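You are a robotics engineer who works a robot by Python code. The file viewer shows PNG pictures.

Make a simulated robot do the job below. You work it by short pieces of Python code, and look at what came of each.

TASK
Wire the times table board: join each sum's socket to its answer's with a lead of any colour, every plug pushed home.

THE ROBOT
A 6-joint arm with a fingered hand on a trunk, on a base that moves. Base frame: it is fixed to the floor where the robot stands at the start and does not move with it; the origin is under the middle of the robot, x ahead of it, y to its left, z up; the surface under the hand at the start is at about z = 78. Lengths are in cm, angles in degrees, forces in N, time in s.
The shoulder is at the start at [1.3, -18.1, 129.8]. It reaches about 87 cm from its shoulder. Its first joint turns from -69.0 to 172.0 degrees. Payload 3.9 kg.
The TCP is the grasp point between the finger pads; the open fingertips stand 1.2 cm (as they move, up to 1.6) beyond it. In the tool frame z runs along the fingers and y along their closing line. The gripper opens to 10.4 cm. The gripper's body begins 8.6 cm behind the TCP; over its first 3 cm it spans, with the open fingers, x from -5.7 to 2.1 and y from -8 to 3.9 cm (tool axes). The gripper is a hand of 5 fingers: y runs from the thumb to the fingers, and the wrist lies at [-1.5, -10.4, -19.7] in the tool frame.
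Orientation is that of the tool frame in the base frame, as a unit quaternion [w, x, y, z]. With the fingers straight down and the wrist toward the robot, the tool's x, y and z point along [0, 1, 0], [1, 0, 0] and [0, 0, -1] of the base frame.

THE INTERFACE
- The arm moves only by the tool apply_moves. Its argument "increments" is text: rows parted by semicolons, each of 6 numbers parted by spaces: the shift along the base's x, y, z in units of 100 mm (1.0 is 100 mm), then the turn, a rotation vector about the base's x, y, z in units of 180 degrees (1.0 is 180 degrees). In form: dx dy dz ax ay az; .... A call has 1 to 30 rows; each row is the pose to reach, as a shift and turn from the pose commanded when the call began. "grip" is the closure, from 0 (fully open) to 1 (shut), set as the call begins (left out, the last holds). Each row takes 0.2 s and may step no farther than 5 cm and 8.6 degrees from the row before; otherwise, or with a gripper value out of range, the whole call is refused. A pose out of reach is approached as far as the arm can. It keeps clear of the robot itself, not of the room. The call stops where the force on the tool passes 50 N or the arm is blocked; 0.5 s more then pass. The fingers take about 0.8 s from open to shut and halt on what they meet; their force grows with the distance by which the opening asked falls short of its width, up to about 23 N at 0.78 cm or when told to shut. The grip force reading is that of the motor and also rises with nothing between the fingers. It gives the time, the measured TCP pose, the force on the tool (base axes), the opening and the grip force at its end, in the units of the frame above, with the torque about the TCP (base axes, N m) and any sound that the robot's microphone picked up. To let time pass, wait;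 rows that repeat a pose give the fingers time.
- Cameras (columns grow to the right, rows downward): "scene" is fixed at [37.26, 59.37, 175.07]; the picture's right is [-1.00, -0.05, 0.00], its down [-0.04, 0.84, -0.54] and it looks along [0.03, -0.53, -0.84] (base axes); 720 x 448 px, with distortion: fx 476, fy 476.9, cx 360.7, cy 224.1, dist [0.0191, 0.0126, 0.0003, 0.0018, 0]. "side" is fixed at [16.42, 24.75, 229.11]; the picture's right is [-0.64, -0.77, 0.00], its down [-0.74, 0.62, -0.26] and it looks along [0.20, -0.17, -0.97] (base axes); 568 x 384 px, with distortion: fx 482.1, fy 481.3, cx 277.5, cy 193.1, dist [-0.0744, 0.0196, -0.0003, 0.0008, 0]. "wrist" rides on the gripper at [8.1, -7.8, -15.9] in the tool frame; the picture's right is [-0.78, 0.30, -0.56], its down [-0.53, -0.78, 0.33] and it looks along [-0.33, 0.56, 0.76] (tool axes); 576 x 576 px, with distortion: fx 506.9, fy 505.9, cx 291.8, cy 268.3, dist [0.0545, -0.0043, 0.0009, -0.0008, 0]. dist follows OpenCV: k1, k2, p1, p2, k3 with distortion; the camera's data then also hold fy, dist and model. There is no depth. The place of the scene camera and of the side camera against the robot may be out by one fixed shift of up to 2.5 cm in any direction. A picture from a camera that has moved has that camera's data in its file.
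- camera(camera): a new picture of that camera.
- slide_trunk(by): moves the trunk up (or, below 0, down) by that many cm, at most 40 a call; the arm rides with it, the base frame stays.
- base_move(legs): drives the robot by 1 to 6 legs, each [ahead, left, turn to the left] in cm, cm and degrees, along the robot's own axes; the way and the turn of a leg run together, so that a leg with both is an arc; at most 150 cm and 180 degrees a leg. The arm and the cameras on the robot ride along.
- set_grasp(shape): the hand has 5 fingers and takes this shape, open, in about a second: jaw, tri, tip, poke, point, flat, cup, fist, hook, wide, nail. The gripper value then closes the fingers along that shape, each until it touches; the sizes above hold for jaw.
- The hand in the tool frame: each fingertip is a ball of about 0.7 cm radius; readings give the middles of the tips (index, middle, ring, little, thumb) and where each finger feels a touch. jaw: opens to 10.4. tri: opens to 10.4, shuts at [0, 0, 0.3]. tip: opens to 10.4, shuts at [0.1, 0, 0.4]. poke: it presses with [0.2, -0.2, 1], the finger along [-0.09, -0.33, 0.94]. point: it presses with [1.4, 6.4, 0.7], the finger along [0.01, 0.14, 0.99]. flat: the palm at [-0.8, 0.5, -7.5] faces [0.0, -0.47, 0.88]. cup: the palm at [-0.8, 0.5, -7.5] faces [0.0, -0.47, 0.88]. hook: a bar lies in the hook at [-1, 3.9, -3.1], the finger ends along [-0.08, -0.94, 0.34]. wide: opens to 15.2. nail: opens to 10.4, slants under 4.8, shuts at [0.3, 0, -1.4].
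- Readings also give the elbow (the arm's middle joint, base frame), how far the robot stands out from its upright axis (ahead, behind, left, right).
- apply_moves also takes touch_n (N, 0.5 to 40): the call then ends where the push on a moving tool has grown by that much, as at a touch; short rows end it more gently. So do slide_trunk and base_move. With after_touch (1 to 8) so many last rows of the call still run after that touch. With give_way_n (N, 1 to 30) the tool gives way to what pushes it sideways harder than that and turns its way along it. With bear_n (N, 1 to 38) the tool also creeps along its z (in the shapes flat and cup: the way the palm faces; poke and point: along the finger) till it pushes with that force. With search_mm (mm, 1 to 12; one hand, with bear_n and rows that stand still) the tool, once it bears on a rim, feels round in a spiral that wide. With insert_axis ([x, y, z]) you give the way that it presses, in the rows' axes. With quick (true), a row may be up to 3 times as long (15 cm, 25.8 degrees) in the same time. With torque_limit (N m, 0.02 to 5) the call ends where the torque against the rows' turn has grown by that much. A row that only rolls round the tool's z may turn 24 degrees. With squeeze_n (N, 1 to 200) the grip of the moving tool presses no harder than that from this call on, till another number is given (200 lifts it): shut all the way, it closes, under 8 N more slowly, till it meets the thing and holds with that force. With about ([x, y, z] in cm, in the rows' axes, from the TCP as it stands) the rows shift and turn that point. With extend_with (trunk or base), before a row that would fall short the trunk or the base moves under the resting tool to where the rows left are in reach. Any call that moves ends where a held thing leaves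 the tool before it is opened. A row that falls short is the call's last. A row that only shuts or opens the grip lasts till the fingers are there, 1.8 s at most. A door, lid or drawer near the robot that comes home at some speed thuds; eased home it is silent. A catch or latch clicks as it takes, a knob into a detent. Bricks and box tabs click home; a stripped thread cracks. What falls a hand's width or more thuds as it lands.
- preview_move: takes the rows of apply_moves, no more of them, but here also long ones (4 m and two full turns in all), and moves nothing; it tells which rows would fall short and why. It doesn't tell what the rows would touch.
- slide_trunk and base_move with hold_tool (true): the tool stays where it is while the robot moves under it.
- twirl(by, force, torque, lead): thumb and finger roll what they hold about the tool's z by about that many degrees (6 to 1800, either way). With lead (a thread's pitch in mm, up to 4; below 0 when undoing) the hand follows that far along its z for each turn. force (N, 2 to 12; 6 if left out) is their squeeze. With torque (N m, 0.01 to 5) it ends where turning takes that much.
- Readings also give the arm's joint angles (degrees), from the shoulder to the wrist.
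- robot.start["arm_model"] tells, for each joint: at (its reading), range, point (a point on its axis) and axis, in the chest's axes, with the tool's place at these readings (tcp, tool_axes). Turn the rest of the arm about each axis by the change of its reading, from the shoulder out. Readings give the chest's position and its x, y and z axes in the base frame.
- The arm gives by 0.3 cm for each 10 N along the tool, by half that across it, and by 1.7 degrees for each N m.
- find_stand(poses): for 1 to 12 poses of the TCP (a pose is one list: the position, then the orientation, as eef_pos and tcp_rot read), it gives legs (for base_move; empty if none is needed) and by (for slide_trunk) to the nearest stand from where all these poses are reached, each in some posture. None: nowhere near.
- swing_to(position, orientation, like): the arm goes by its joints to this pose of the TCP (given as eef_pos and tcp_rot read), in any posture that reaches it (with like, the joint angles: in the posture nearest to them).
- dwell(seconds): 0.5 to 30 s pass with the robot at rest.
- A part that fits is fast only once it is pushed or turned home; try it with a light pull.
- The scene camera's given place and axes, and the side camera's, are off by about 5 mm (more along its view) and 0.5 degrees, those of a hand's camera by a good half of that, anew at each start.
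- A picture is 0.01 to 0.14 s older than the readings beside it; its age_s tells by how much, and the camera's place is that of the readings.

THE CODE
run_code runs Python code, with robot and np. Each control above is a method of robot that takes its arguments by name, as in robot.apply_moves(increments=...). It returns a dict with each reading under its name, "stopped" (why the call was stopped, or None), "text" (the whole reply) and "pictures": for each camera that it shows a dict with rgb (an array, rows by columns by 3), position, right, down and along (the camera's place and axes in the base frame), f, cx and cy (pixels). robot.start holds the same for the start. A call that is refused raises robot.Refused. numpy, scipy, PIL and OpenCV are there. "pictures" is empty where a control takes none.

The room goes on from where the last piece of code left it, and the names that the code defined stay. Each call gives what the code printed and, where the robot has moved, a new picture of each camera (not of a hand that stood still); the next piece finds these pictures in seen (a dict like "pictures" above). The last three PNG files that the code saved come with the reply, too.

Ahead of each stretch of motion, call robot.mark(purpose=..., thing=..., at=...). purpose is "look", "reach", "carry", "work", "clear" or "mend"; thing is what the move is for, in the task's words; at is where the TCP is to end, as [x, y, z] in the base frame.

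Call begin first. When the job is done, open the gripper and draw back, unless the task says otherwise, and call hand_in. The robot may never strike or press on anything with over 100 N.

Request:
begin()

```text
The code runs in /workdir/runs/start0.
clock: 0.0
eef_pos: [44.12, -40.71, 93.93]
tcp_rot: [0.0, 0.707, 0.707, 0.001]
contact_force: [0.1, 0.3, -0.5]
torque: [0.04, -0.02, -0.01]
grip_width: 10.33
gripper_force: 0.1
shape: jaw
fingertips: [[0.58, 5.88, 0.32], [-1.07, 5.94, 0.39], [-2.75, 5.86, 0.04], [-4.29, 5.76, -1.93], [-0.01, -5.93, 0.16]]
joint angles: [-3.4, 49.7, 0.0, 114.5, 38.7, -66.8, 20.1]
elbow: [2.8, -43.48, 108.22]
trunk travel left (down, up): [-40.0, 5.7]
robot x, y, heading: [0.11, 0.41, -0.1]
stands out: [51.7, 28.4, 28.4, 51.5]
chest position: [-2.65, -0.55, 129.7]
chest axes: [[1.0, 0.0, -0.0099], [0.0, 1.0, 0.0036], [0.0099, -0.0036, 0.9999]]
at 0 s; pictures: scene, wrist, side
```

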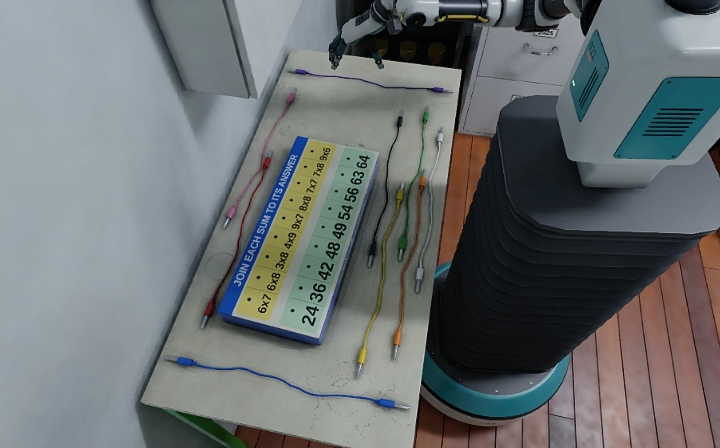

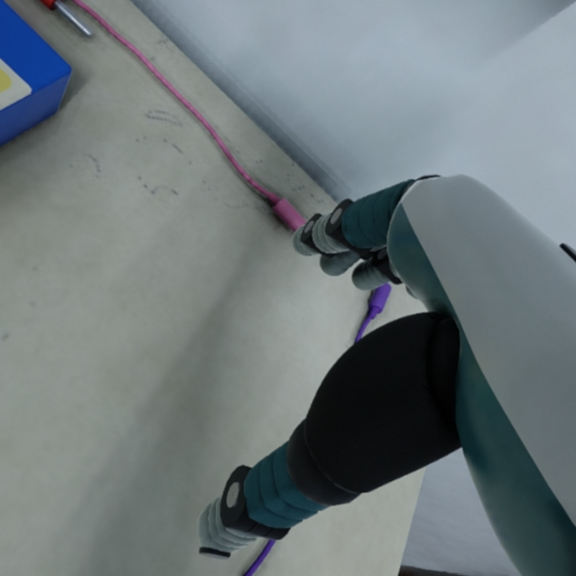

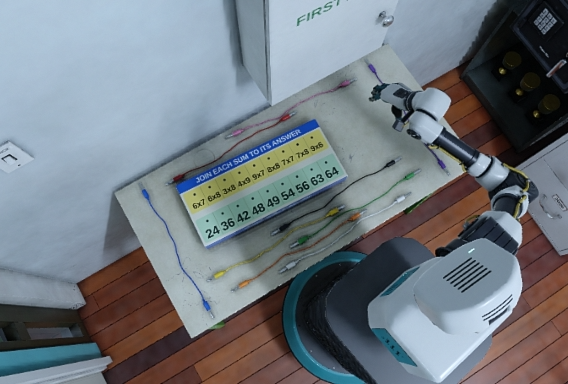

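```python
import numpy as np, cv2, json
from PIL import Image
s=robot.start
print(s.keys())
print(s['text'] if 'text' in s else '')
print(s['arm_model'])
for k,p in s['pictures'].items():
    print(k,{a:(b if a!='rgb' else b.shape) for a,b in p.items()})
sc=s['pictures']['scene']['rgb']; sd=s['pictures']['side']['rgb']
Image.fromarray(sc[30:448,130:480]).resize((350*4,418*4),Image.BICUBIC).save('a.png')
Image.fromarray(sd[40:350,100:470]).resize((370*4,310*4),Image.BICUBIC).save('b.png')
print([m for m in dir(robot) if not m.startswith('_')])
```

```text
dict_keys(['stopped', 'text', 'clock', 'eef_pos', 'tcp_rot', 'contact_force', 'torque', 'grip_width', 'gripper_force', 'shape', 'fingertips', 'joint angles', 'elbow', 'trunk travel left (down, up)', 'robot x, y, heading', 'stands out', 'chest position', 'chest axes', 'pictures', 'arm_model'])
clock: 0.0
eef_pos: [44.12, -40.71, 93.93]
tcp_rot: [0.0, 0.707, 0.707, 0.001]
contact_force: [0.1, 0.3, -0.5]
torque: [0.04, -0.02, -0.01]
grip_width: 10.33
gripper_force: 0.1
shape: jaw
fingertips: [[0.58, 5.88, 0.32], [-1.07, 5.94, 0.39], [-2.75, 5.86, 0.04], [-4.29, 5.76, -1.93], [-0.01, -5.93, 0.16]]
joint angles: [-3.4, 49.7, 0.0, 114.5, 38.7, -66.8, 20.1]
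elbow: [2.8, -43.48, 108.22]
trunk travel left (down, up): [-40.0, 5.7]
robot x, y, heading: [0.11, 0.41, -0.1]
stands out: [51.7, 28.4, 28.4, 51.5]
chest position: [-2.65, -0.55, 129.7]
chest axes: [[1.0, 0.0, -0.0099], [0.0, 1.0, 0.0036], [0.0099, -0.0036, 0.9999]]
{'at': [-3.41, 49.72, 0.0, 114.48, 38.69, -66.81, 20.09], 'range': [[-66.0, 170.0], [-23.0, 147.0], [0.0, 0.0], [2.0, 144.0], [-164.0, 164.0], [-115.0, 115.0], [-172.0, 172.0]], 'point': [[3.98, -10.69, 0.15], [3.98, -17.66, 0.17], [3.6, -25.26, -6.21], [5.69, -42.99, -21.27], [15.78, -41.99, -21.03], [36.51, -41.25, -15.33], [39.87, -41.28, -19.69]], 'axis': [[0.0, -1.0, 0.0036], [-0.9982, 0.0002, 0.0593], [0.0, 0.0, 0.0], [0.0453, -0.6438, 0.7639], [0.9244, 0.3169, 0.2123], [0.2721, -0.9379, 0.2153], [0.6098, -0.005, -0.7925]], 'slides': [False, False, False, False, False, False, False], 'tcp': [47.16, -39.88, -34.96], 'tool_axes': [[0.0002, 1.0, -0.0061], [0.9999, -0.0002, 0.01], [0.01, -0.0061, -0.9999]]}
scene {'position': array([ 37.26,  59.37, 175.07]), 'right': array([-0.9989, -0.0466,  0.    ]), 'down': array([-0.0394,  0.8436, -0.5355]), 'along': array([ 0.025 , -0.5349, -0.8445]), 'f': 476.0, 'cx': 360.7, 'cy': 224.1, 'fy': 476.9, 'dist': array([0.0191, 0.0126, 0.0003, 0.0018, 0.    ]), 'model': 'radial', 'age_s': 0.043, 'rgb': (448, 720, 3)}
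wrist {'position': array([ 36.41, -32.5 , 109.83]), 'right': array([ 0.2974, -0.7759,  0.5563]), 'down': array([-0.776 , -0.5359, -0.3325]), 'along': array([ 0.5561, -0.3329, -0.7615]), 'f': 506.9, 'cx': 291.8, 'cy': 268.3, 'fy': 505.9, 'dist': array([ 0.0545, -0.0043,  0.0009, -0.0008,  0.    ]), 'model': 'radial', 'age_s': 0.051, 'rgb': (576, 576, 3)}
side {'position': array([ 16.42,  24.75, 229.11]), 'right': array([-0.6423, -0.7665,  0.    ]), 'down': array([-0.7401,  0.6202, -0.26  ]), 'along': array([ 0.1993, -0.167 , -0.9656]), 'f': 482.1, 'cx': 277.5, 'cy': 193.1, 'fy': 481.3, 'dist': array([-0.0744,  0.0196, -0.0003,  0.0008,  0.    ]), 'model': 'radial', 'age_s': 0.035, 'rgb': (384, 568, 3)}
['Refused', 'start']
at 0 s; pictures: a.png, b.png
```

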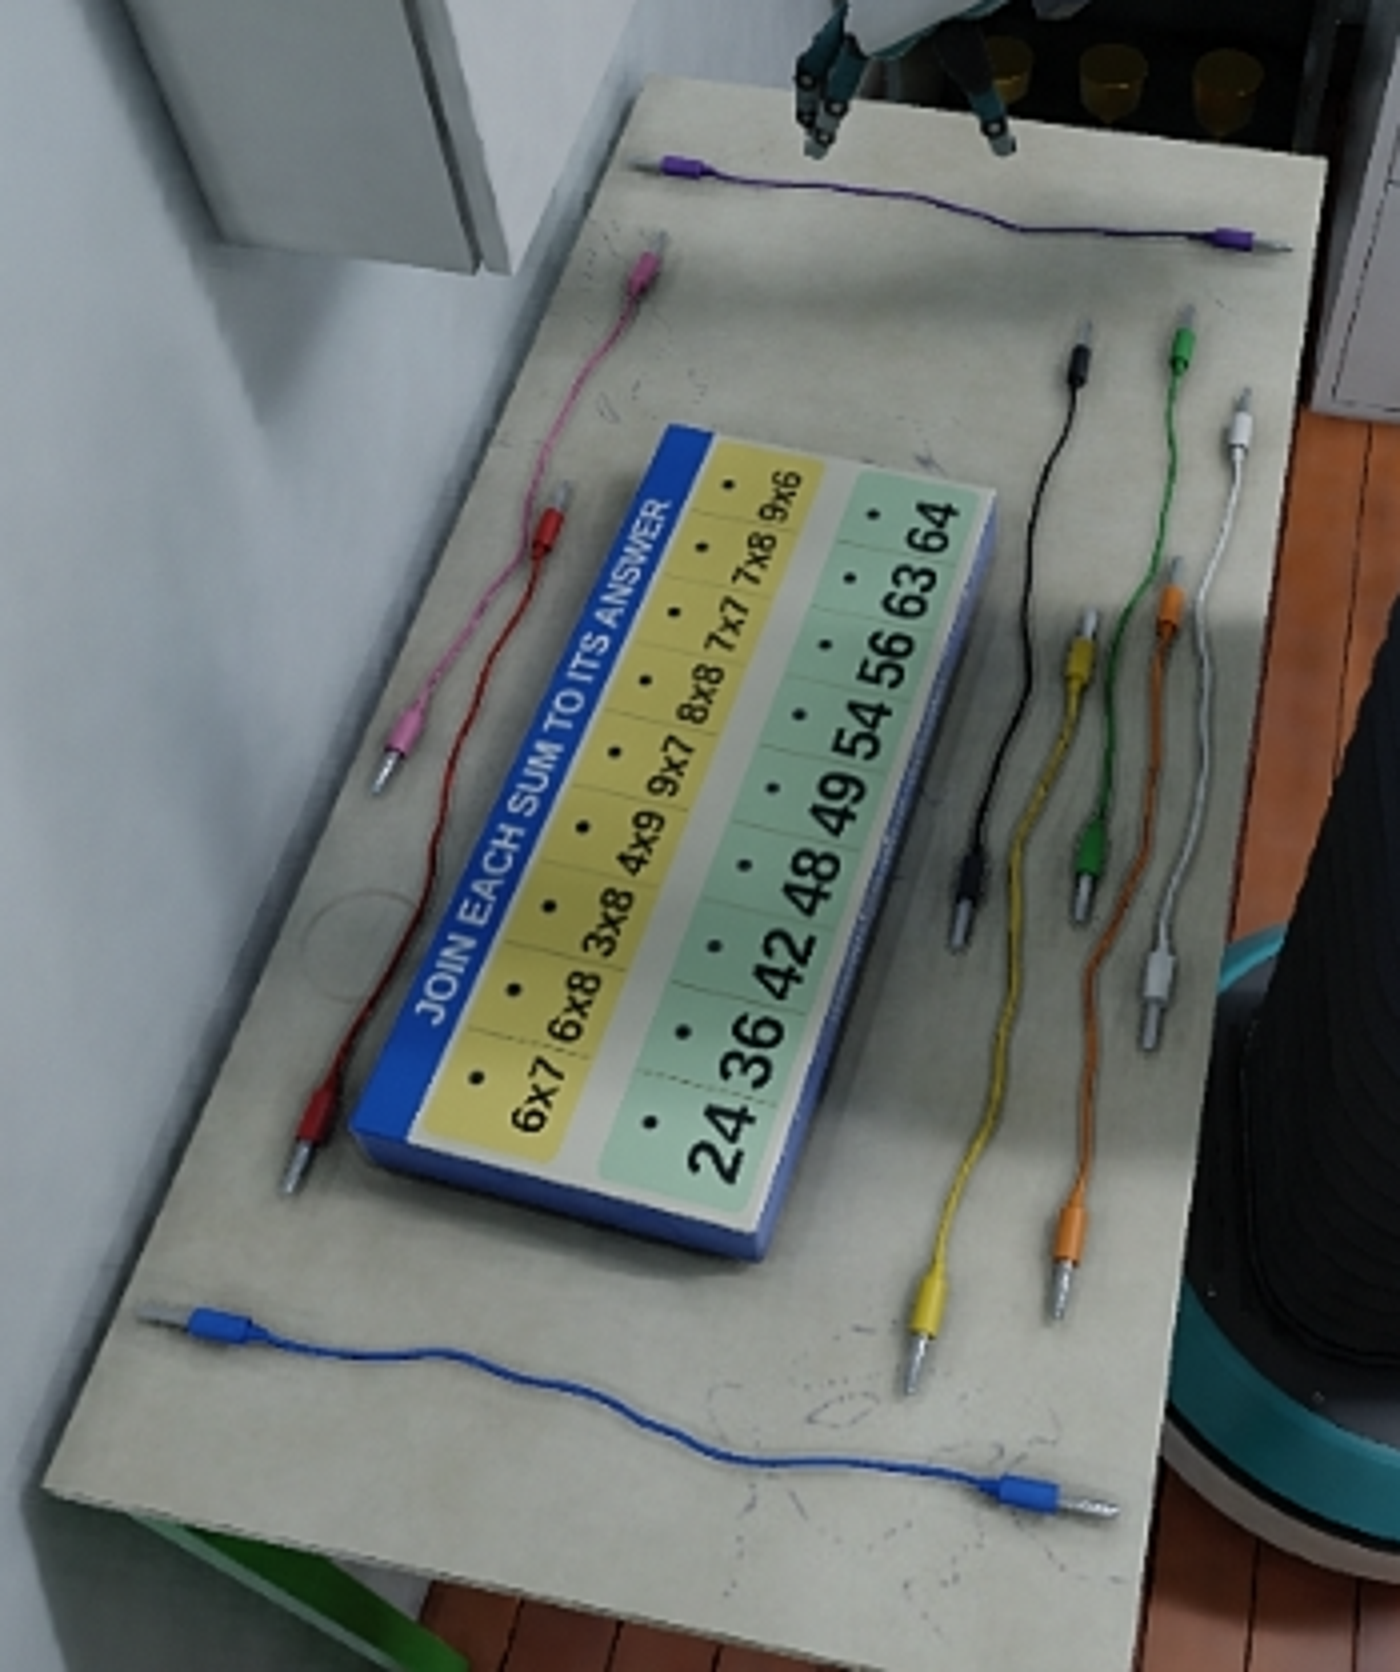

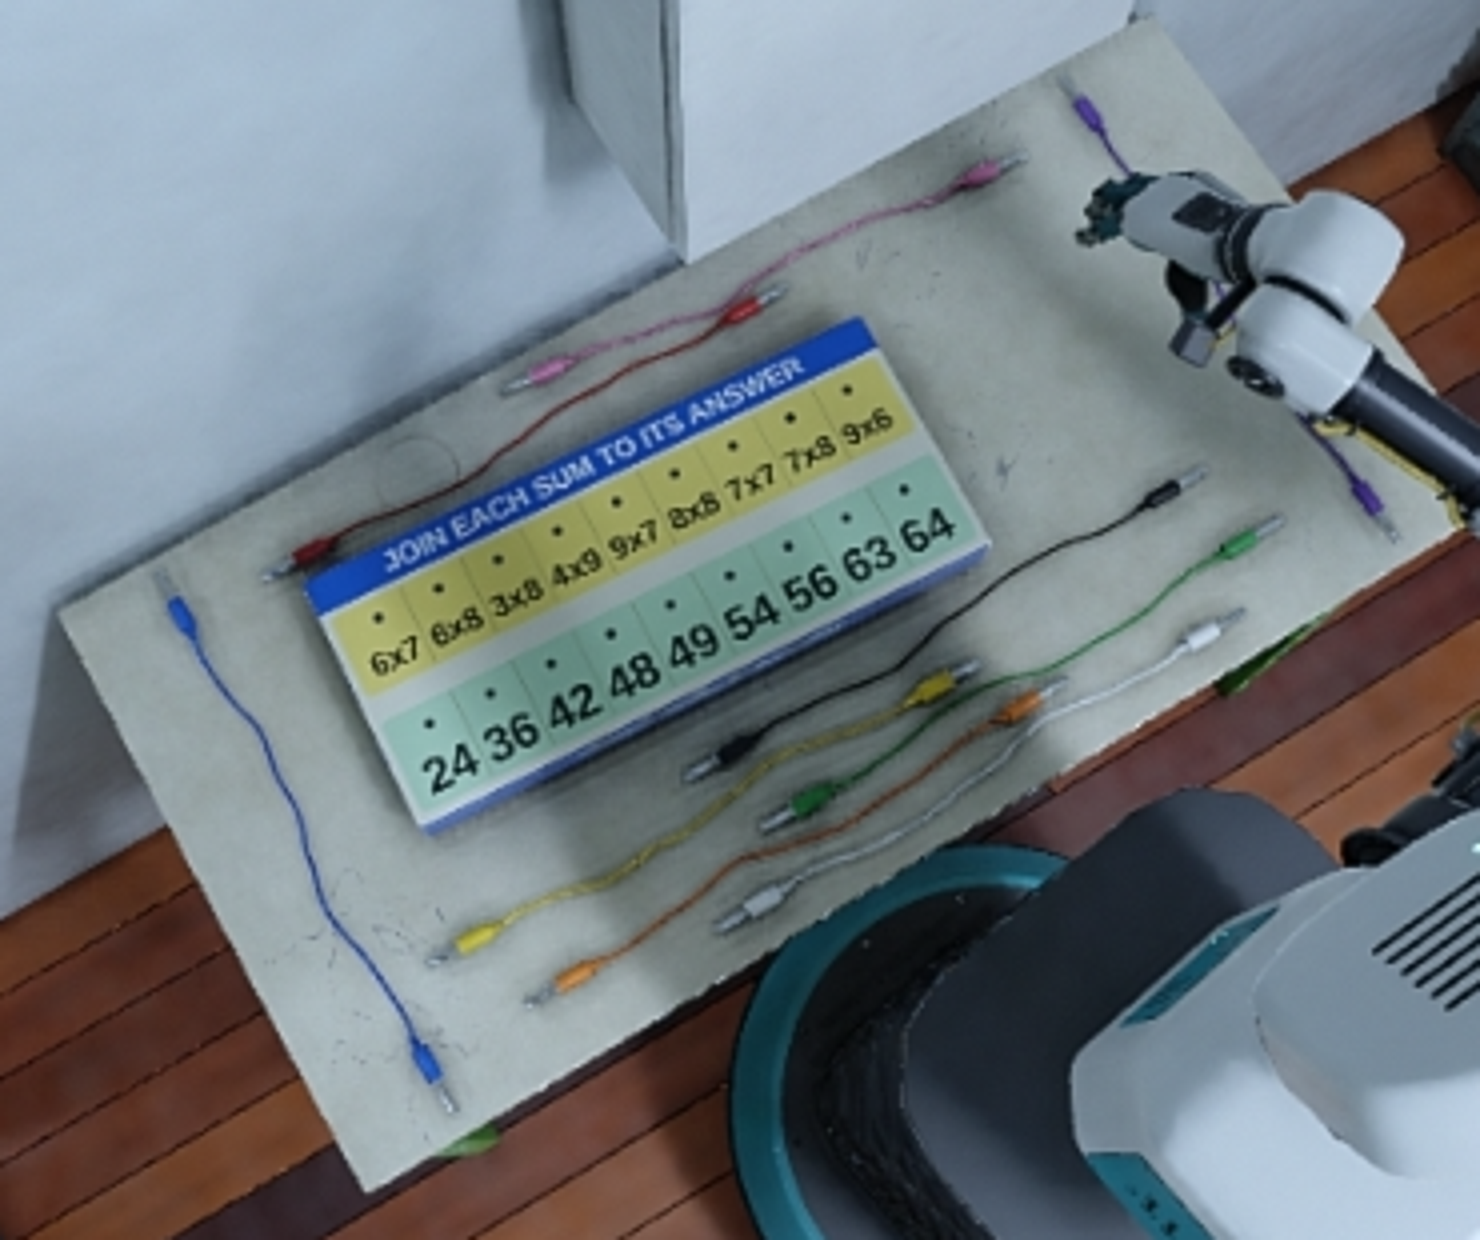

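```python
from scipy.spatial.transform import Rotation as Rot
from scipy.optimize import least_squares
np.set_printoptions(precision=2,suppress=True,linewidth=160)
def Kmat(p): return np.array([[p['f'],0,p['cx']],[0,p.get('fy',p['f']),p['cy']],[0,0,1.]])
def Rc(p):
    R=np.array([p['right'],p['down'],p['along']],float)
    u,_,vt=np.linalg.svd(R); return u@vt
def ray(p,uv):
    n=cv2.undistortPoints(np.array(uv,float).reshape(-1,1,2),Kmat(p),np.array(p['dist'],float)).reshape(-1,2)
    d=np.c_[n,np.ones(len(n))]@Rc(p); d/=np.linalg.norm(d,axis=1)[:,None]
    return d if np.ndim(uv)>1 else d[0]
def proj(p,X):
    X=np.array(X,float); c=(X.reshape(-1,3)-p['position'])@Rc(p).T
    uv,_=cv2.projectPoints(c,np.zeros(3),np.zeros(3),Kmat(p),np.array(p['dist'],float))
    return uv.reshape(-1,2) if X.ndim>1 else uv.ravel()
def onz(p,uv,z):
    d=ray(p,uv); o=np.array(p['position'])
    return o+d*((z-o[2])/d[...,2])[...,None]
def tri(obs):
    A=np.zeros((3,3));b=np.zeros(3)
    for p,uv in obs:
        d=ray(p,uv);M=np.eye(3)-np.outer(d,d);A+=M;b+=M@p['position']
    X=np.linalg.solve(A,b)
    return X,[np.round(proj(p,X)-uv,1) for p,uv in obs]
def avgpic(name,n=6):
    ps=[robot.camera(camera=name)['pictures'][name] for i in range(n)]
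    p=dict(ps[-1]); p['rgb']=np.mean([q['rgb'].astype(float) for q in ps],0).round().astype(np.uint8); return p
S0=avgpic('scene');D0=avgpic('side');W0=avgpic('wrist',3)
fa=lambda x,y:(130+(x+.5)/4-.5,30+(y+.5)/4-.5)
fb=lambda x,y:(100+(x+.5)/4-.5,40+(y+.5)/4-.5)
sa=[(476,1078),(513,990),(548,906),(582,827),(614,752),(645,680),(673,611),(701,547),(728,485),(650,1122),(682,1032),(714,946),(744,865),(772,788),(799,714),(825,644),(850,578),(873,514)]
sb=[(378,618),(438,589),(497,560),(557,531),(616,502),(674,474),(733,446),(790,418),(847,390),(429,723),(490,693),(551,664),(611,634),(670,605),(729,576),(788,547),(846,518),(904,490)]
def darkc(p,uv,r=3):
    g=p['rgb'].astype(float)[...,1]
    for it in range(2):
        x,y=int(round(uv[0])),int(round(uv[1]))
        w=g[y-r:y+r+1,x-r:x+r+1]; bg=np.median(np.r_[w[0],w[-1],w[:,0],w[:,-1]])
        m=np.clip(bg-w-0.1*bg,0,None); yy,xx=np.mgrid[y-r:y+r+1,x-r:x+r+1]
        uv=np.array([(m*xx).sum(),(m*yy).sum()])/m.sum()
    return uv
suv=np.array([darkc(S0,fa(*a)) for a in sa]); duv=np.array([darkc(D0,fb(*a)) for a in sb])
names=['6x7','6x8','3x8','4x9','9x7','8x8','7x7','7x8','9x6','24','36','42','48','49','54','56','63','64']
for n,a,b in zip(names,suv,duv): print(n,*tri([(S0,a),(D0,b)]))
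for n,a,b in [('tbl far left',(44,1488),(57,608)),('tbl far right',(648,76),(1150,14)),('cab corner',(510,274),(688,264)),('cab back',(215,243),(570,100)),('brd far left',(350,1131),(305,578)),('brd far right',(669,424),(862,317)),('brd near right',(997,490),(990,543)),('brd near left',(757,1233),(422,826))]:
    print(n,*tri([(S0,fa(*a)),(D0,fb(*b))]))
pl={'purple far':((684,167),(1087,111)),'purple near':((1233,240),(1366,496)),'pink R':((644,273),(980,176)),'pink L':((403,735),(547,372)),'red R':((548,530),(741,312)),'red L':((317,1117),(311,553)),'blue far':((220,1325),(180,612)),'blue near':((1029,1495),(426,1062)),'black R':((1079,364),(1162,496)),'black L':((968,879),(735,751)),'green R':((1183,348),(1239,545)),'green L':((1090,850),(811,802)),'white R':((1240,430),(1203,637)),'white L':((1158,974),(762,904)),'yellow R':((1080,660),(936,686)),'yellow L':((928,1306),(477,939)),'orange R':((1170,607),(1019,708)),'orange L':((1070,1234),(574,977))}
for n,(a,b) in pl.items(): print(n,*tri([(S0,fa(*a)),(D0,fb(*b))]))
Image.fromarray(W0['rgb']).resize((1152,1152),Image.BICUBIC).save('a.png')
```

```text
6x7 [63.29 19.76 81.38] [array([-1.9, -0.5]), array([0.7, 1.1])]
6x8 [62.12 14.6  81.5 ] [array([-1.8, -0.5]), array([0.7, 1.1])]
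3x8 [60.92  9.49 81.65] [array([-1.6, -0.5]), array([0.6, 1. ])]
4x9 [59.72  4.37 81.77] [array([-1.4, -0.4]), array([0.6, 0.9])]
9x7 [58.59 -0.81 81.76] [array([-1.4, -0.5]), array([0.6, 0.9])]
8x8 [57.4  -5.91 81.88] [array([-1.3, -0.4]), array([0.5, 0.9])]
7x7 [ 56.23 -11.01  81.98] [array([-1.2, -0.4]), array([0.5, 0.8])]
7x8 [ 55.08 -16.16  81.98] [array([-1.1, -0.4]), array([0.5, 0.8])]
9x6 [ 53.91 -21.26  82.09] [array([-1.1, -0.4]), array([0.5, 0.8])]
24 [53.75 21.96 81.84] [array([-2. , -0.7]), array([0.6, 1.3])]
36 [52.59 16.8  81.85] [array([-1.9, -0.7]), array([0.6, 1.2])]
42 [51.41 11.68 81.99] [array([-1.7, -0.6]), array([0.6, 1.1])]
48 [50.26  6.54 82.02] [array([-1.6, -0.6]), array([0.6, 1.1])]
49 [49.1   1.42 82.1 ] [array([-1.5, -0.6]), array([0.5, 1. ])]
54 [47.94 -3.71 82.13] [array([-1.3, -0.5]), array([0.5, 0.9])]
56 [46.79 -8.82 82.22] [array([-1.3, -0.5]), array([0.5, 0.9])]
63 [ 45.63 -13.93  82.27] [array([-1.2, -0.5]), array([0.5, 0.9])]
64 [ 44.47 -19.06  82.3 ] [array([-1.1, -0.4]), array([0.4, 0.8])]
tbl far left [83.56 39.77 73.86] [array([-3.4, -0.3]), array([1.3, 1.4])]
tbl far right [ 65.45 -68.16  76.49] [array([-0.4, -0.2]), array([0.2, 0.3])]
cab corner [ 60.96 -10.55 109.3 ] [array([-0.4, -0.1]), array([0.2, 0.2])]
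cab back [ 76.12 -12.4  108.9 ] [array([-0.3, -0.1]), array([0.1, 0.2])]
brd far left [70.2  22.23 79.37] [array([-2.7, -0.6]), array([1. , 1.5])]
brd far right [ 58.28 -26.69  81.52] [array([-0.5, -0.2]), array([0.2, 0.4])]
brd near right [ 36.66 -21.3   82.42] [array([-1. , -0.4]), array([0.4, 0.8])]
brd near left [47.72 27.42 81.43] [array([-2.4, -1. ]), array([0.6, 1.6])]
purple far [ 61.26 -56.19  77.8 ] [array([-1.1, -0.4]), array([0.5, 0.9])]
purple near [ 20.12 -49.24  78.57] [array([-1. , -0.4]), array([0.4, 0.9])]
pink R [ 62.72 -44.66  77.8 ] [array([-0.7, -0.2]), array([0.3, 0.5])]
pink L [72.84 -4.53 76.87] [array([-1. , -0.3]), array([0.4, 0.6])]
red R [ 66.08 -20.33  77.97] [array([-1.1, -0.3]), array([0.5, 0.7])]
red L [72.88 20.48 76.58] [array([-1.6, -0.3]), array([0.6, 0.8])]
blue far [75.73 31.88 76.21] [array([-2.7, -0.4]), array([1. , 1.3])]
blue near [33.72 38.6  78.49] [array([-2.8, -1.8]), array([0.4, 2. ])]
black R [ 31.16 -36.12  78.75] [array([-0.6, -0.2]), array([0.2, 0.5])]
black L [37.5   4.52 77.8 ] [array([-1. , -0.4]), array([0.3, 0.8])]
green R [ 23.96 -38.09  78.65] [array([-0.8, -0.3]), array([0.3, 0.7])]
green L [30.42  2.68 78.59] [array([-1. , -0.4]), array([0.3, 0.8])]
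white R [ 20.29 -30.33  78.92] [array([-0.6, -0.2]), array([0.2, 0.5])]
white L [26.71 10.94 79.36] [array([-1.1, -0.6]), array([0.2, 0.9])]
yellow R [ 31.08 -11.15  78.4 ] [array([-1.1, -0.5]), array([0.3, 0.9])]
yellow L [38.84 29.65 77.9 ] [array([-1.8, -0.9]), array([0.4, 1.3])]
orange R [ 25.44 -14.81  79.36] [array([-0.9, -0.4]), array([0.3, 0.7])]
orange L [31.63 25.71 78.56] [array([-1.9, -1. ]), array([0.3, 1.4])]
at 0 s; pictures: a.png
```

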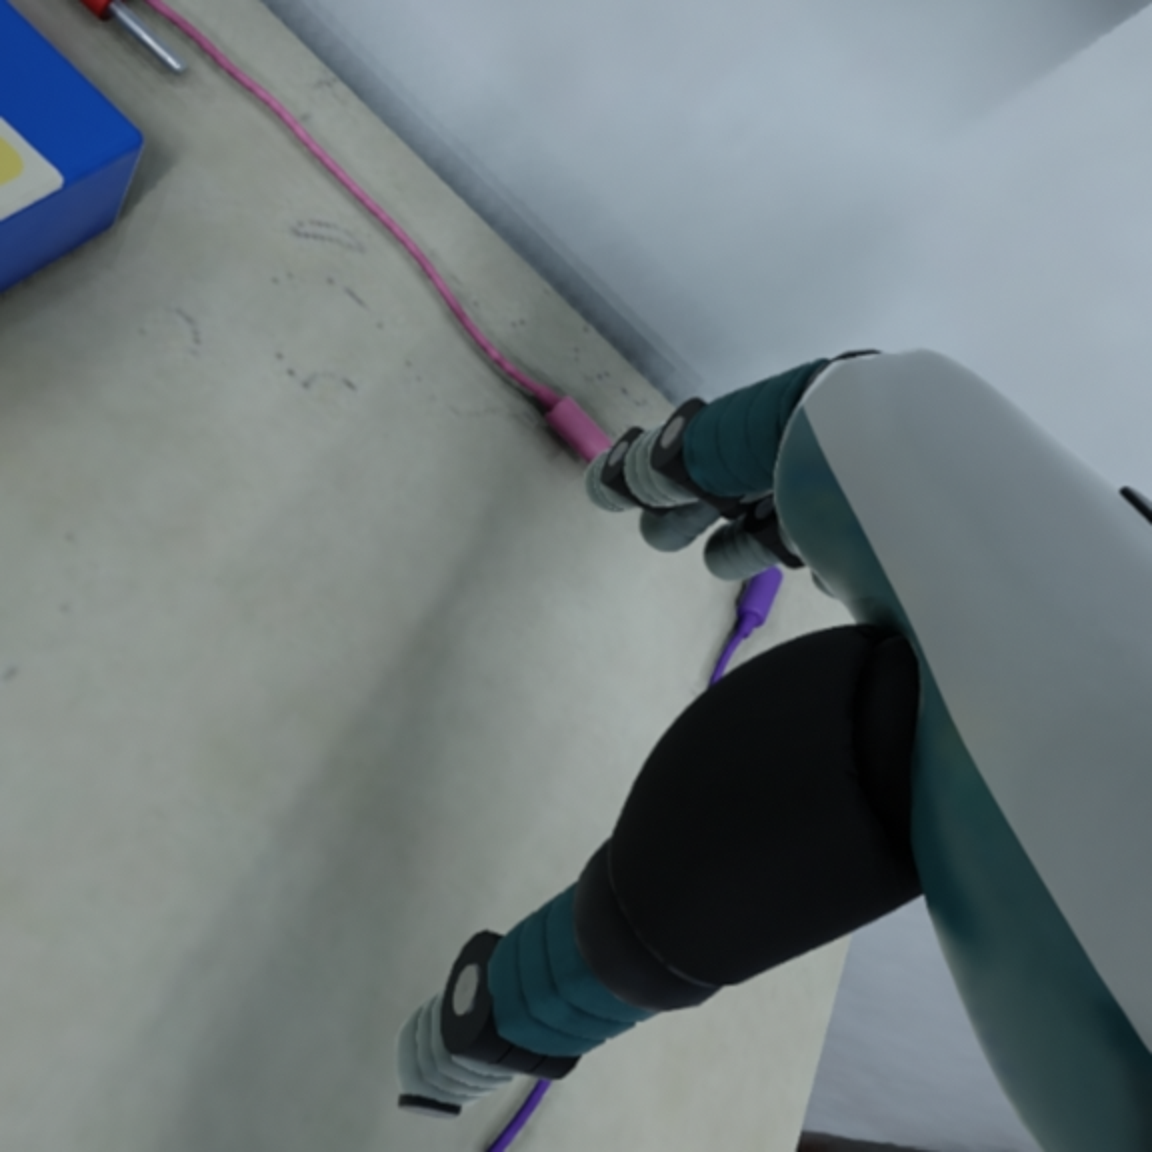

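```python
import time
def crop(p,c,r,k,pts=None,name=None,gain=1.0):
    im=p['rgb']; x0,y0=int(round(c[0]))-r,int(round(c[1]))-r
    M=np.array([[k,0,-x0*k+(k-1)/2],[0,k,-y0*k+(k-1)/2]],float)
    o=cv2.warpAffine(im,M,(2*r*k,2*r*k),flags=cv2.INTER_CUBIC)
    o=np.clip(o.astype(float)*gain,0,255).astype(np.uint8)
    if pts is not None:
        for q in np.reshape(pts,(-1,2)):
            x,y=M@np.r_[q,1]; cv2.drawMarker(o,(int(round(x)),int(round(y))),(255,0,0),cv2.MARKER_CROSS,9,1)
    if name: Image.fromarray(o).save(name)
    return o,(x0,y0,k)
def q2R(q): return Rot.from_quat([q[1],q[2],q[3],q[0]]).as_matrix()
def R2q(R):
    q=Rot.from_matrix(R).as_quat(); return [float(q[3]),float(q[0]),float(q[1]),float(q[2])]
R0=q2R(s['tcp_rot']);P0=np.array(s['eef_pos'])
tips=np.array(s['fingertips'])@R0.T+P0
print(tips)
print(proj(S0,tips),proj(D0,tips),proj(W0,tips))
o1,i1=crop(S0,(360,50),45,10,proj(S0,tips),'a.png',1.3)
o2,i2=crop(D0,(405,110),45,10,proj(D0,tips),'b.png',1.2)
o3,i3=crop(W0,(288,288),288,2,proj(W0,tips),'c.png')
print(i1,i2,i3)
```

```text
[[ 50.   -40.13  93.62]
 [ 50.06 -41.78  93.55]
 [ 49.98 -43.46  93.89]
 [ 49.88 -45.    95.86]
 [ 38.19 -40.72  93.76]]
[[329.27  64.66]
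 [329.58  60.61]
 [330.35  55.2 ]
 [330.82  44.86]
 [375.39  64.06]] [[368.57  96.71]
 [372.27  93.6 ]
 [376.59  90.15]
 [381.72  84.52]
 [396.42 122.51]] [[313.1  244.22]
 [340.15 263.77]
 [371.71 282.22]
 [427.24 288.68]
 [226.07 537.99]]
(315, 5, 10) (360, 65, 10) (0, 0, 2)
at 0 s; pictures: a.png, b.png, c.png
```

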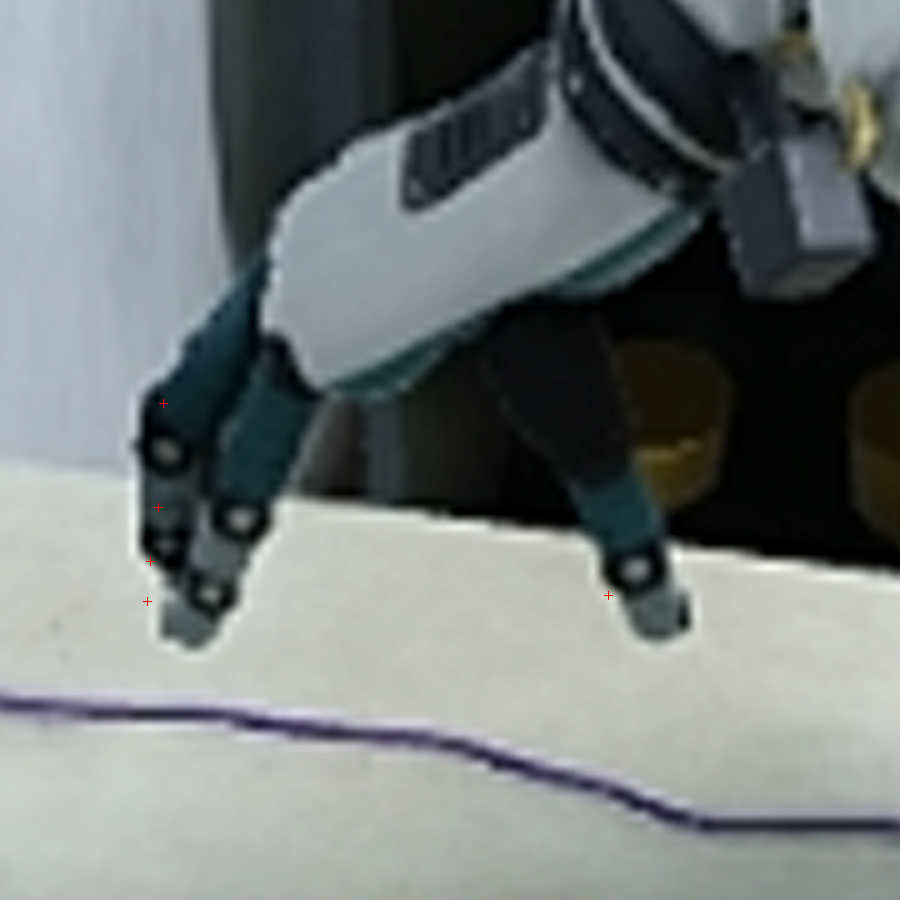

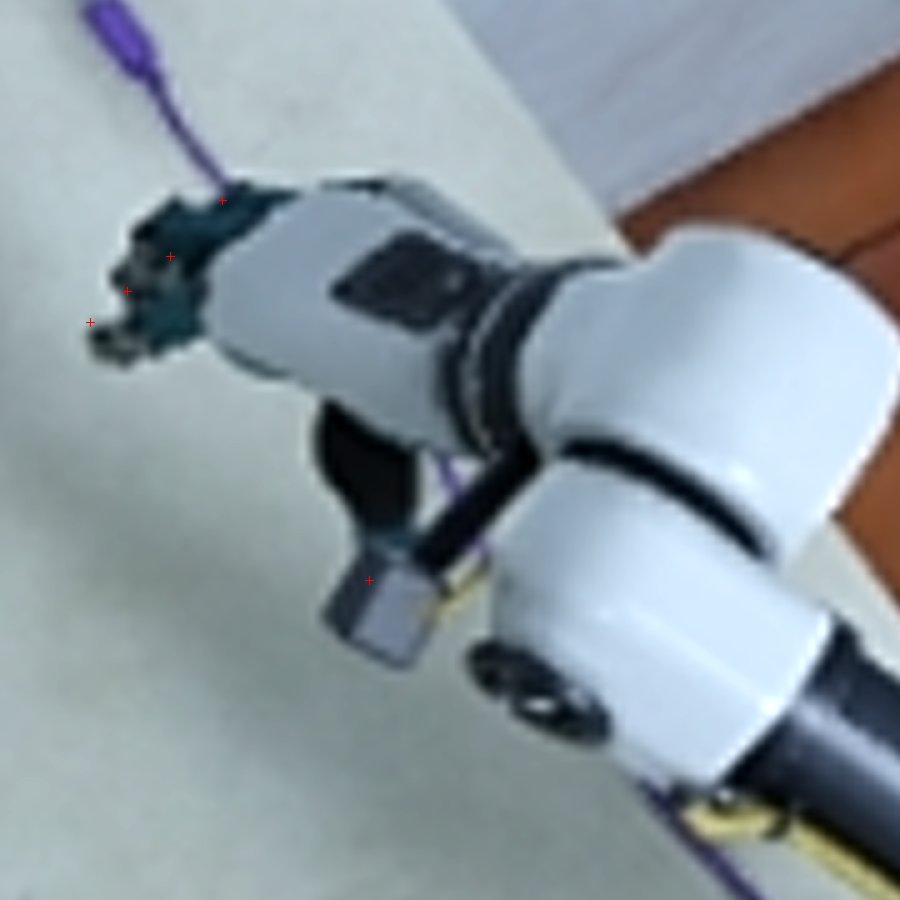

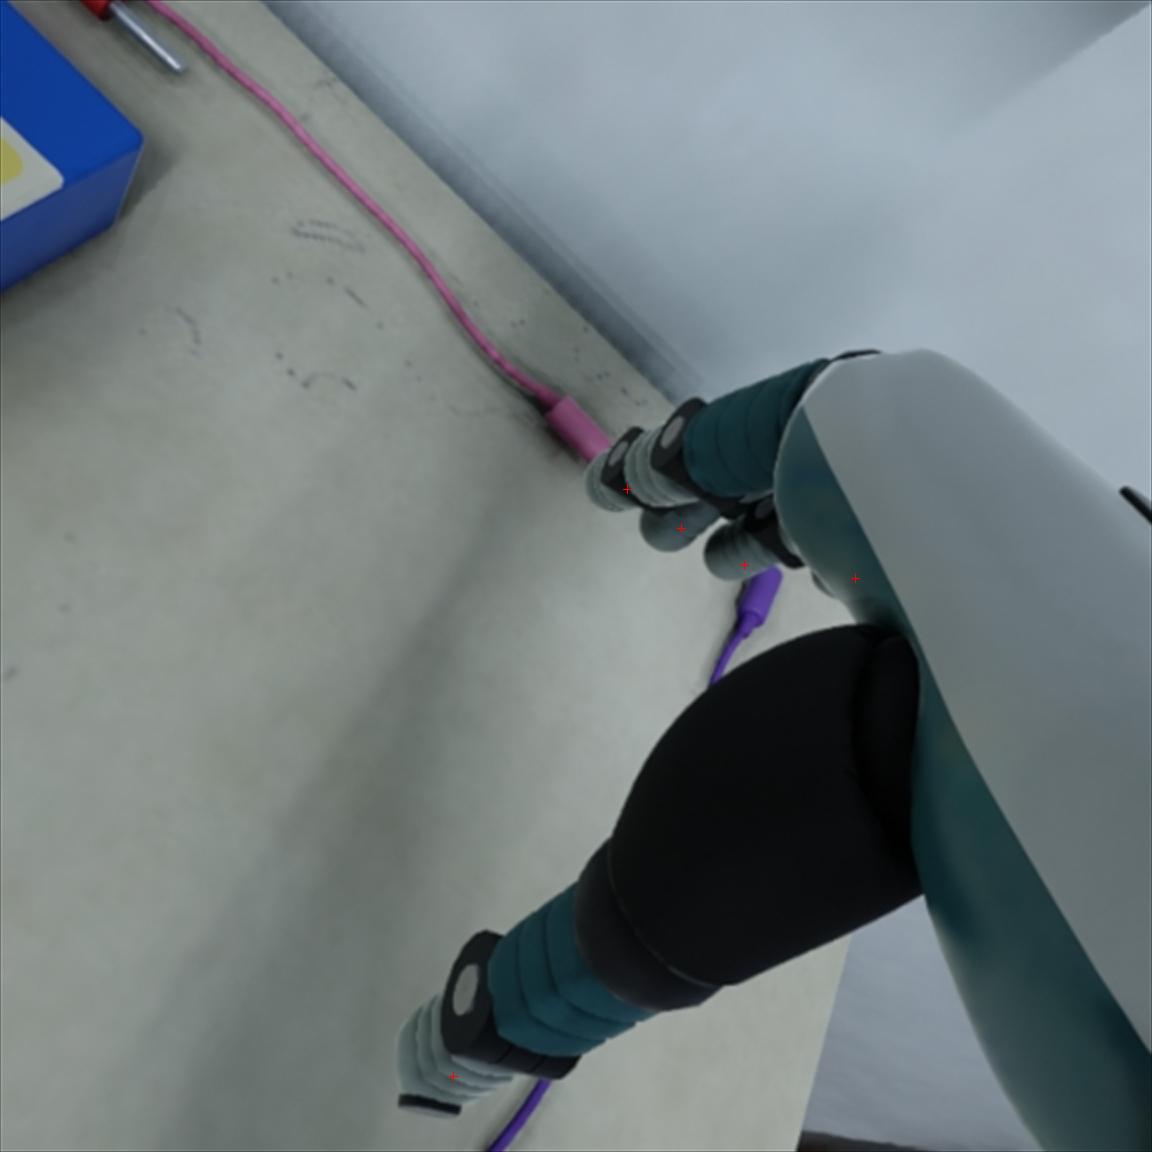

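```python
def adj(p,d):
    q=dict(p); R=Rc(p)@Rot.from_rotvec(np.radians(d[3:6])).as_matrix().T
    q['position']=np.array(p['position'])+d[:3]; q['right'],q['down'],q['along']=R; return q
# wrist camera in tool frame (nominal)
CT_p=R0.T@(W0['position']-P0); CT_R=Rc(W0)@R0
print(CT_p,CT_R)
def wcam(P,R,d,rgb=None):
    q=dict(W0); q['position']=P+R@(CT_p+d[:3]); M=CT_R@Rot.from_rotvec(np.radians(d[3:6])).as_matrix().T@R.T
    q['right'],q['down'],q['along']=M; q['rgb']=rgb; return q
def sockets(b):
    x,y,z,yaw,pit,gap=b; c,sn=np.cos(np.radians(yaw)),np.sin(np.radians(yaw))
    v=np.array([c,sn,0]);u=np.array([sn,-c,0])
    return np.array([np.array([x,y,z])+u*pit*(i-4)+v*gap*r for r in(.5,-.5) for i in range(9)])
pln=list(pl); plS=np.array([fa(*pl[n][0]) for n in pln]); plD=np.array([fb(*pl[n][1]) for n in pln])
fw=lambda x,y:np.array([(x+.5)/2-.5,(y+.5)/2-.5])
def res0(x):
    sh=x[0:3];dS=x[3:9].copy();dD=x[9:15].copy();dW=x[15:21];b=x[21:27];zp=x[27];PL=np.c_[x[28:64].reshape(-1,2),np.full(18,zp)];cor=np.r_[x[64:66],b[2]]
    r=[sh/1.5,dS[:3]/.5,dS[3:]/.5,dD[:3]/.5,dD[3:]/.5,dW[:3]/.25,dW[3:]/.3,[(zp-78.65)/.5]]
    dS[:3]+=sh;dD[:3]+=sh
    S=adj(S0,dS);D=adj(D0,dD);W=wcam(P0,R0,dW)
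    K=sockets(b)
    r+=[(proj(S,K)-suv).ravel()/.12,(proj(D,K)-duv).ravel()/.12,(proj(S,PL)-plS).ravel()/.5,(proj(D,PL)-plD).ravel()/.5]
    r+=[(proj(S,tips[[0,4]])-[[333.6,66.6],[380.55,65.75]]).ravel()/.6,(proj(D,tips[0])-[371.05,98.85])/.6]
    r+=[(proj(W,tips[:3])-[fw(615,482),fw(668,523),fw(731,553)]).ravel()/2]
    r+=[(proj(W,PL[0])-fw(760,596))/2,(proj(W,PL[2])-fw(584,434))/3,(proj(W,cor)-fw(143,137))/2,(proj(S,cor)-fa(669,424))/.6,(proj(D,cor)-fb(862,317))/.6]
    return np.concatenate(r)
x0=np.r_[np.zeros(21),53,0,82,-12.7,5.25,9.8,78.6,np.array([onz(S0,a,78.6)[:2] for a in plS]).ravel(),58,-26]
f=least_squares(res0,x0);x=f.x
print('cost',f.cost,len(f.fun));print('shift',x[:3],'S',x[3:9],'D',x[9:15],'W',x[15:21],'board',x[21:27],'zp',x[27])
dS=x[3:9]+np.r_[x[:3],0,0,0];dD=x[9:15]+np.r_[x[:3],0,0,0];dW=x[15:21].copy();BRD=x[21:27].copy()
S=adj(S0,dS);D=adj(D0,dD);K=sockets(BRD);print(K)
for n,p in zip(pln,x[28:64].reshape(-1,2)):print(n,p)
print(f.fun[-22:])
for n,a,b in [('tbl far left',(44,1488),(57,608)),('tbl far right',(648,76),(1150,14)),('cab corner',(510,274),(688,264)),('cab back',(215,243),(570,100)),('brd far left',(350,1131),(305,578)),('brd far right',(669,424),(862,317)),('brd near right',(997,490),(990,543)),('brd near left',(757,1233),(422,826))]:
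    print(n,*tri([(S,fa(*a)),(D,fb(*b))]))
```

```text
[  8.23  -7.69 -15.9 ] [[-0.78  0.3  -0.56]
 [-0.54 -0.78  0.33]
 [-0.33  0.56  0.76]]
cost 20.75366413973558 188
shift [ 0.89 -0.74 -0.19] S [ 0.13 -0.17 -0.06  0.03 -0.39 -0.16] D [-0.03  0.09  0.03  0.11  0.03  0.21] W [-0.21 -0.13 -0.17 -0.04 -0.08  0.04] board [ 54.76   0.21  82.85 -12.58   5.23   9.56] zp 78.70828918529322
[[ 63.98  19.57  82.85]
 [ 62.84  14.47  82.85]
 [ 61.7    9.37  82.85]
 [ 60.56   4.27  82.85]
 [ 59.43  -0.83  82.85]
 [ 58.29  -5.93  82.85]
 [ 57.15 -11.03  82.85]
 [ 56.01 -16.13  82.85]
 [ 54.87 -21.24  82.85]
 [ 54.65  21.65  82.85]
 [ 53.51  16.55  82.85]
 [ 52.37  11.45  82.85]
 [ 51.24   6.35  82.85]
 [ 50.1    1.25  82.85]
 [ 48.96  -3.85  82.85]
 [ 47.82  -8.95  82.85]
 [ 46.68 -14.05  82.85]
 [ 45.55 -19.16  82.85]]
purple far [ 62.11 -55.71]
purple near [ 21.36 -49.38]
pink R [ 63.6  -44.44]
pink L [73.33 -4.24]
red R [ 66.97 -20.38]
red L [73.26 20.42]
blue far [75.84 31.65]
blue near [34.84 38.12]
black R [ 32.36 -36.48]
black L [38.65  4.38]
green R [ 25.18 -38.36]
green L [31.64  2.26]
white R [ 21.51 -30.8 ]
white L [27.91 10.22]
yellow R [ 32.27 -11.42]
yellow L [39.97 29.25]
orange R [ 26.63 -15.55]
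orange L [32.82 25.22]
[ 0.58 -0.21 -0.35 -0.39 -1.13  0.37 -0.   -0.08  0.26 -0.56  0.21  1.13  0.52  0.   -1.   -0.62 -0.07 -0.02  0.65 -0.47 -0.85 -0.4 ]
tbl far left [83.35 39.39 76.91] [array([-1.1, -0. ]), array([0.4, 0.4])]
tbl far right [ 66.27 -67.51  77.54] [array([0., 0.]), array([-0., -0.])]
cab corner [ 61.72 -10.54 110.01] [array([0.6, 0.2]), array([-0.2, -0.3])]
cab back [ 76.58 -12.2  109.92] [array([0.5, 0.1]), array([-0.2, -0.3])]
brd far left [70.7  22.07 81.16] [array([-0.8, -0.2]), array([0.3, 0.4])]
brd far right [ 59.17 -26.54  82.43] [array([0.4, 0.1]), array([-0.2, -0.3])]
brd near right [ 37.8  -21.49  82.75] [array([0., 0.]), array([-0., -0.])]
brd near left [48.73 27.02 82.22] [array([-0.3, -0.1]), array([0.1, 0.2])]
at 0 s; pictures: none, as the robot has not moved
```

```python
AM=s['arm_model']; JI=[0,1,3,4,5,6]
JP=np.array(AM['point'])[JI];JA=np.array(AM['axis'])[JI];JA/=np.linalg.norm(JA,axis=1)[:,None]
Q0=np.array(AM['at'])[JI];QR=np.array(AM['range'])[JI]
T_p=np.array(AM['tcp']);T_R=np.array(AM['tool_axes']).T
def rod(a,t):
    Kx=np.array([[0,-a[2],a[1]],[a[2],0,-a[0]],[-a[1],a[0],0]]);return np.eye(3)+np.sin(t)*Kx+(1-np.cos(t))*Kx@Kx
def fk(q,ch):
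    R=ch[1].copy();t=ch[0].copy();pts=[];ax=[]
    for i in range(6):
        pts.append(R@JP[i]+t);ax.append(R@JA[i])
        Ri=rod(JA[i],np.radians(q[i]-Q0[i]));t=t+R@(JP[i]-Ri@JP[i]);R=R@Ri
    return R@T_p+t,R@T_R,np.array(pts),np.array(ax)
def chest(r): return (np.array(r['chest position'],float),np.array(r['chest axes'],float).T)
CH0=chest(s)
def rv(R):
    c=np.clip((np.trace(R)-1)/2,-1,1);t=np.arccos(c);w=np.array([R[2,1]-R[1,2],R[0,2]-R[2,0],R[1,0]-R[0,1]])
    if t<1e-6:return w/2
    if t>3.1:return Rot.from_matrix(R).as_rotvec()
    return w*t/(2*np.sin(t))
def ik(P,R,q,ch,it=40,lim=True):
    q=np.array(q,float)
    for k in range(it):
        p,r,pts,ax=fk(q,ch);e=np.r_[P-p,20*rv(R@r.T)];n=np.linalg.norm(e)
        if n<.02:break
        J=np.r_[np.cross(ax,p-pts).T,20*ax.T]
        dq=np.degrees(np.linalg.solve(J.T@J+(0.3+.05*n)*np.eye(6),J.T@e));m=np.abs(dq).max()
        q+=dq*min(1,25/m)
        if lim:q=np.clip(q,QR[:,0],QR[:,1])
    return q,n
rng=np.random.default_rng(0)
def ikall(P,R,ch,n=14):
    out=[]
    for k in range(n):
        q=rng.uniform(QR[:,0],QR[:,1]);q[:3]=np.array([20,30,80])+rng.normal(0,25,3)
        q,e=ik(P,R,np.clip(q,QR[:,0],QR[:,1]),ch)
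        if e<.1 and not any(np.abs(q-o).max()<3 for o in out):out.append(q)
    return out
def stand(x,y,h,dz):
    Rz=rod(np.array([0,0,1.]),np.radians(h));return (Rz@(CH0[0]-[.11,.41,0])+[x+.11,y+.41,dz],Rz@CH0[1])
Z=np.array([0,0,1.])
def hv(a):return np.array([np.cos(np.radians(a)),np.sin(np.radians(a)),0])
def Rgrasp(yaw,th,sg):
    a=hv(yaw);t=np.radians(th);z=np.sin(t)*a-np.cos(t)*Z;xx=sg*(np.cos(t)*a+np.sin(t)*Z);return np.c_[xx,np.cross(z,xx),z]
def Rins(yaw,th,sg):
    h=hv(yaw);t=np.radians(th);z=np.cos(t)*h-np.sin(t)*Z;xx=-sg*(np.sin(t)*h+np.cos(t)*Z);return np.c_[xx,np.cross(z,xx),z]
print(fk(Q0,CH0)[0],fk(Q0,CH0)[2])
# top view mosaics
def ortho(p,z,x0=10,x1=90,y0=-72,y1=50,k=12):
    xs=np.arange(x1,x0,-1/k);ys=np.arange(y1,y0,-1/k);YY,XX=np.meshgrid(ys,xs)
    c=(np.stack([XX,YY,np.full_like(XX,z)],-1)-p['position'])@Rc(p).T
    zz=np.maximum(c[...,2],1e-3);a=c[...,0]/zz;b=c[...,1]/zz;r2=a*a+b*b;d=p['dist'];g=1+d[0]*r2+d[1]*r2*r2
    u=p['f']*(a*g+2*d[2]*a*b+d[3]*(r2+2*a*a))+p['cx'];v=p['fy']*(b*g+d[2]*(r2+2*b*b)+2*d[3]*a*b)+p['cy']
    u[(r2>1.5)]=-100
    return cv2.remap(p['rgb'],u.astype(np.float32),v.astype(np.float32),cv2.INTER_CUBIC)
def grid(o,x1,y1,k,st=10):
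    o=o.copy();H,Wd=o.shape[:2]
    for xv in np.arange(np.floor(x1/st)*st,x1-H/k,-st):
        r=int(round((x1-xv)*k));cv2.putText(o,'%g'%xv,(2,r-2),0,.5,(255,0,0),1)
        for yv in np.arange(np.floor(y1/st)*st,y1-Wd/k,-st):
            c=int(round((y1-yv)*k));cv2.drawMarker(o,(c,r),(255,0,0),cv2.MARKER_CROSS,7,1);cv2.putText(o,'%g'%yv,(c+2,12),0,.5,(255,0,0),1)
    return o
Image.fromarray(grid(ortho(S,78.7),90,50,12)).save('a.png');Image.fromarray(grid(ortho(D,78.7),90,50,12)).save('b.png')
```

```text
[ 44.16 -40.3   94.13] [[  1.33 -11.24 129.77]
 [  1.33 -18.21 129.77]
 [  2.83 -43.46 108.22]
 [ 12.92 -42.46 108.36]
 [ 33.71 -41.74 113.86]
 [ 37.03 -41.76 109.47]]
at 0 s; pictures: a.png, b.png
```

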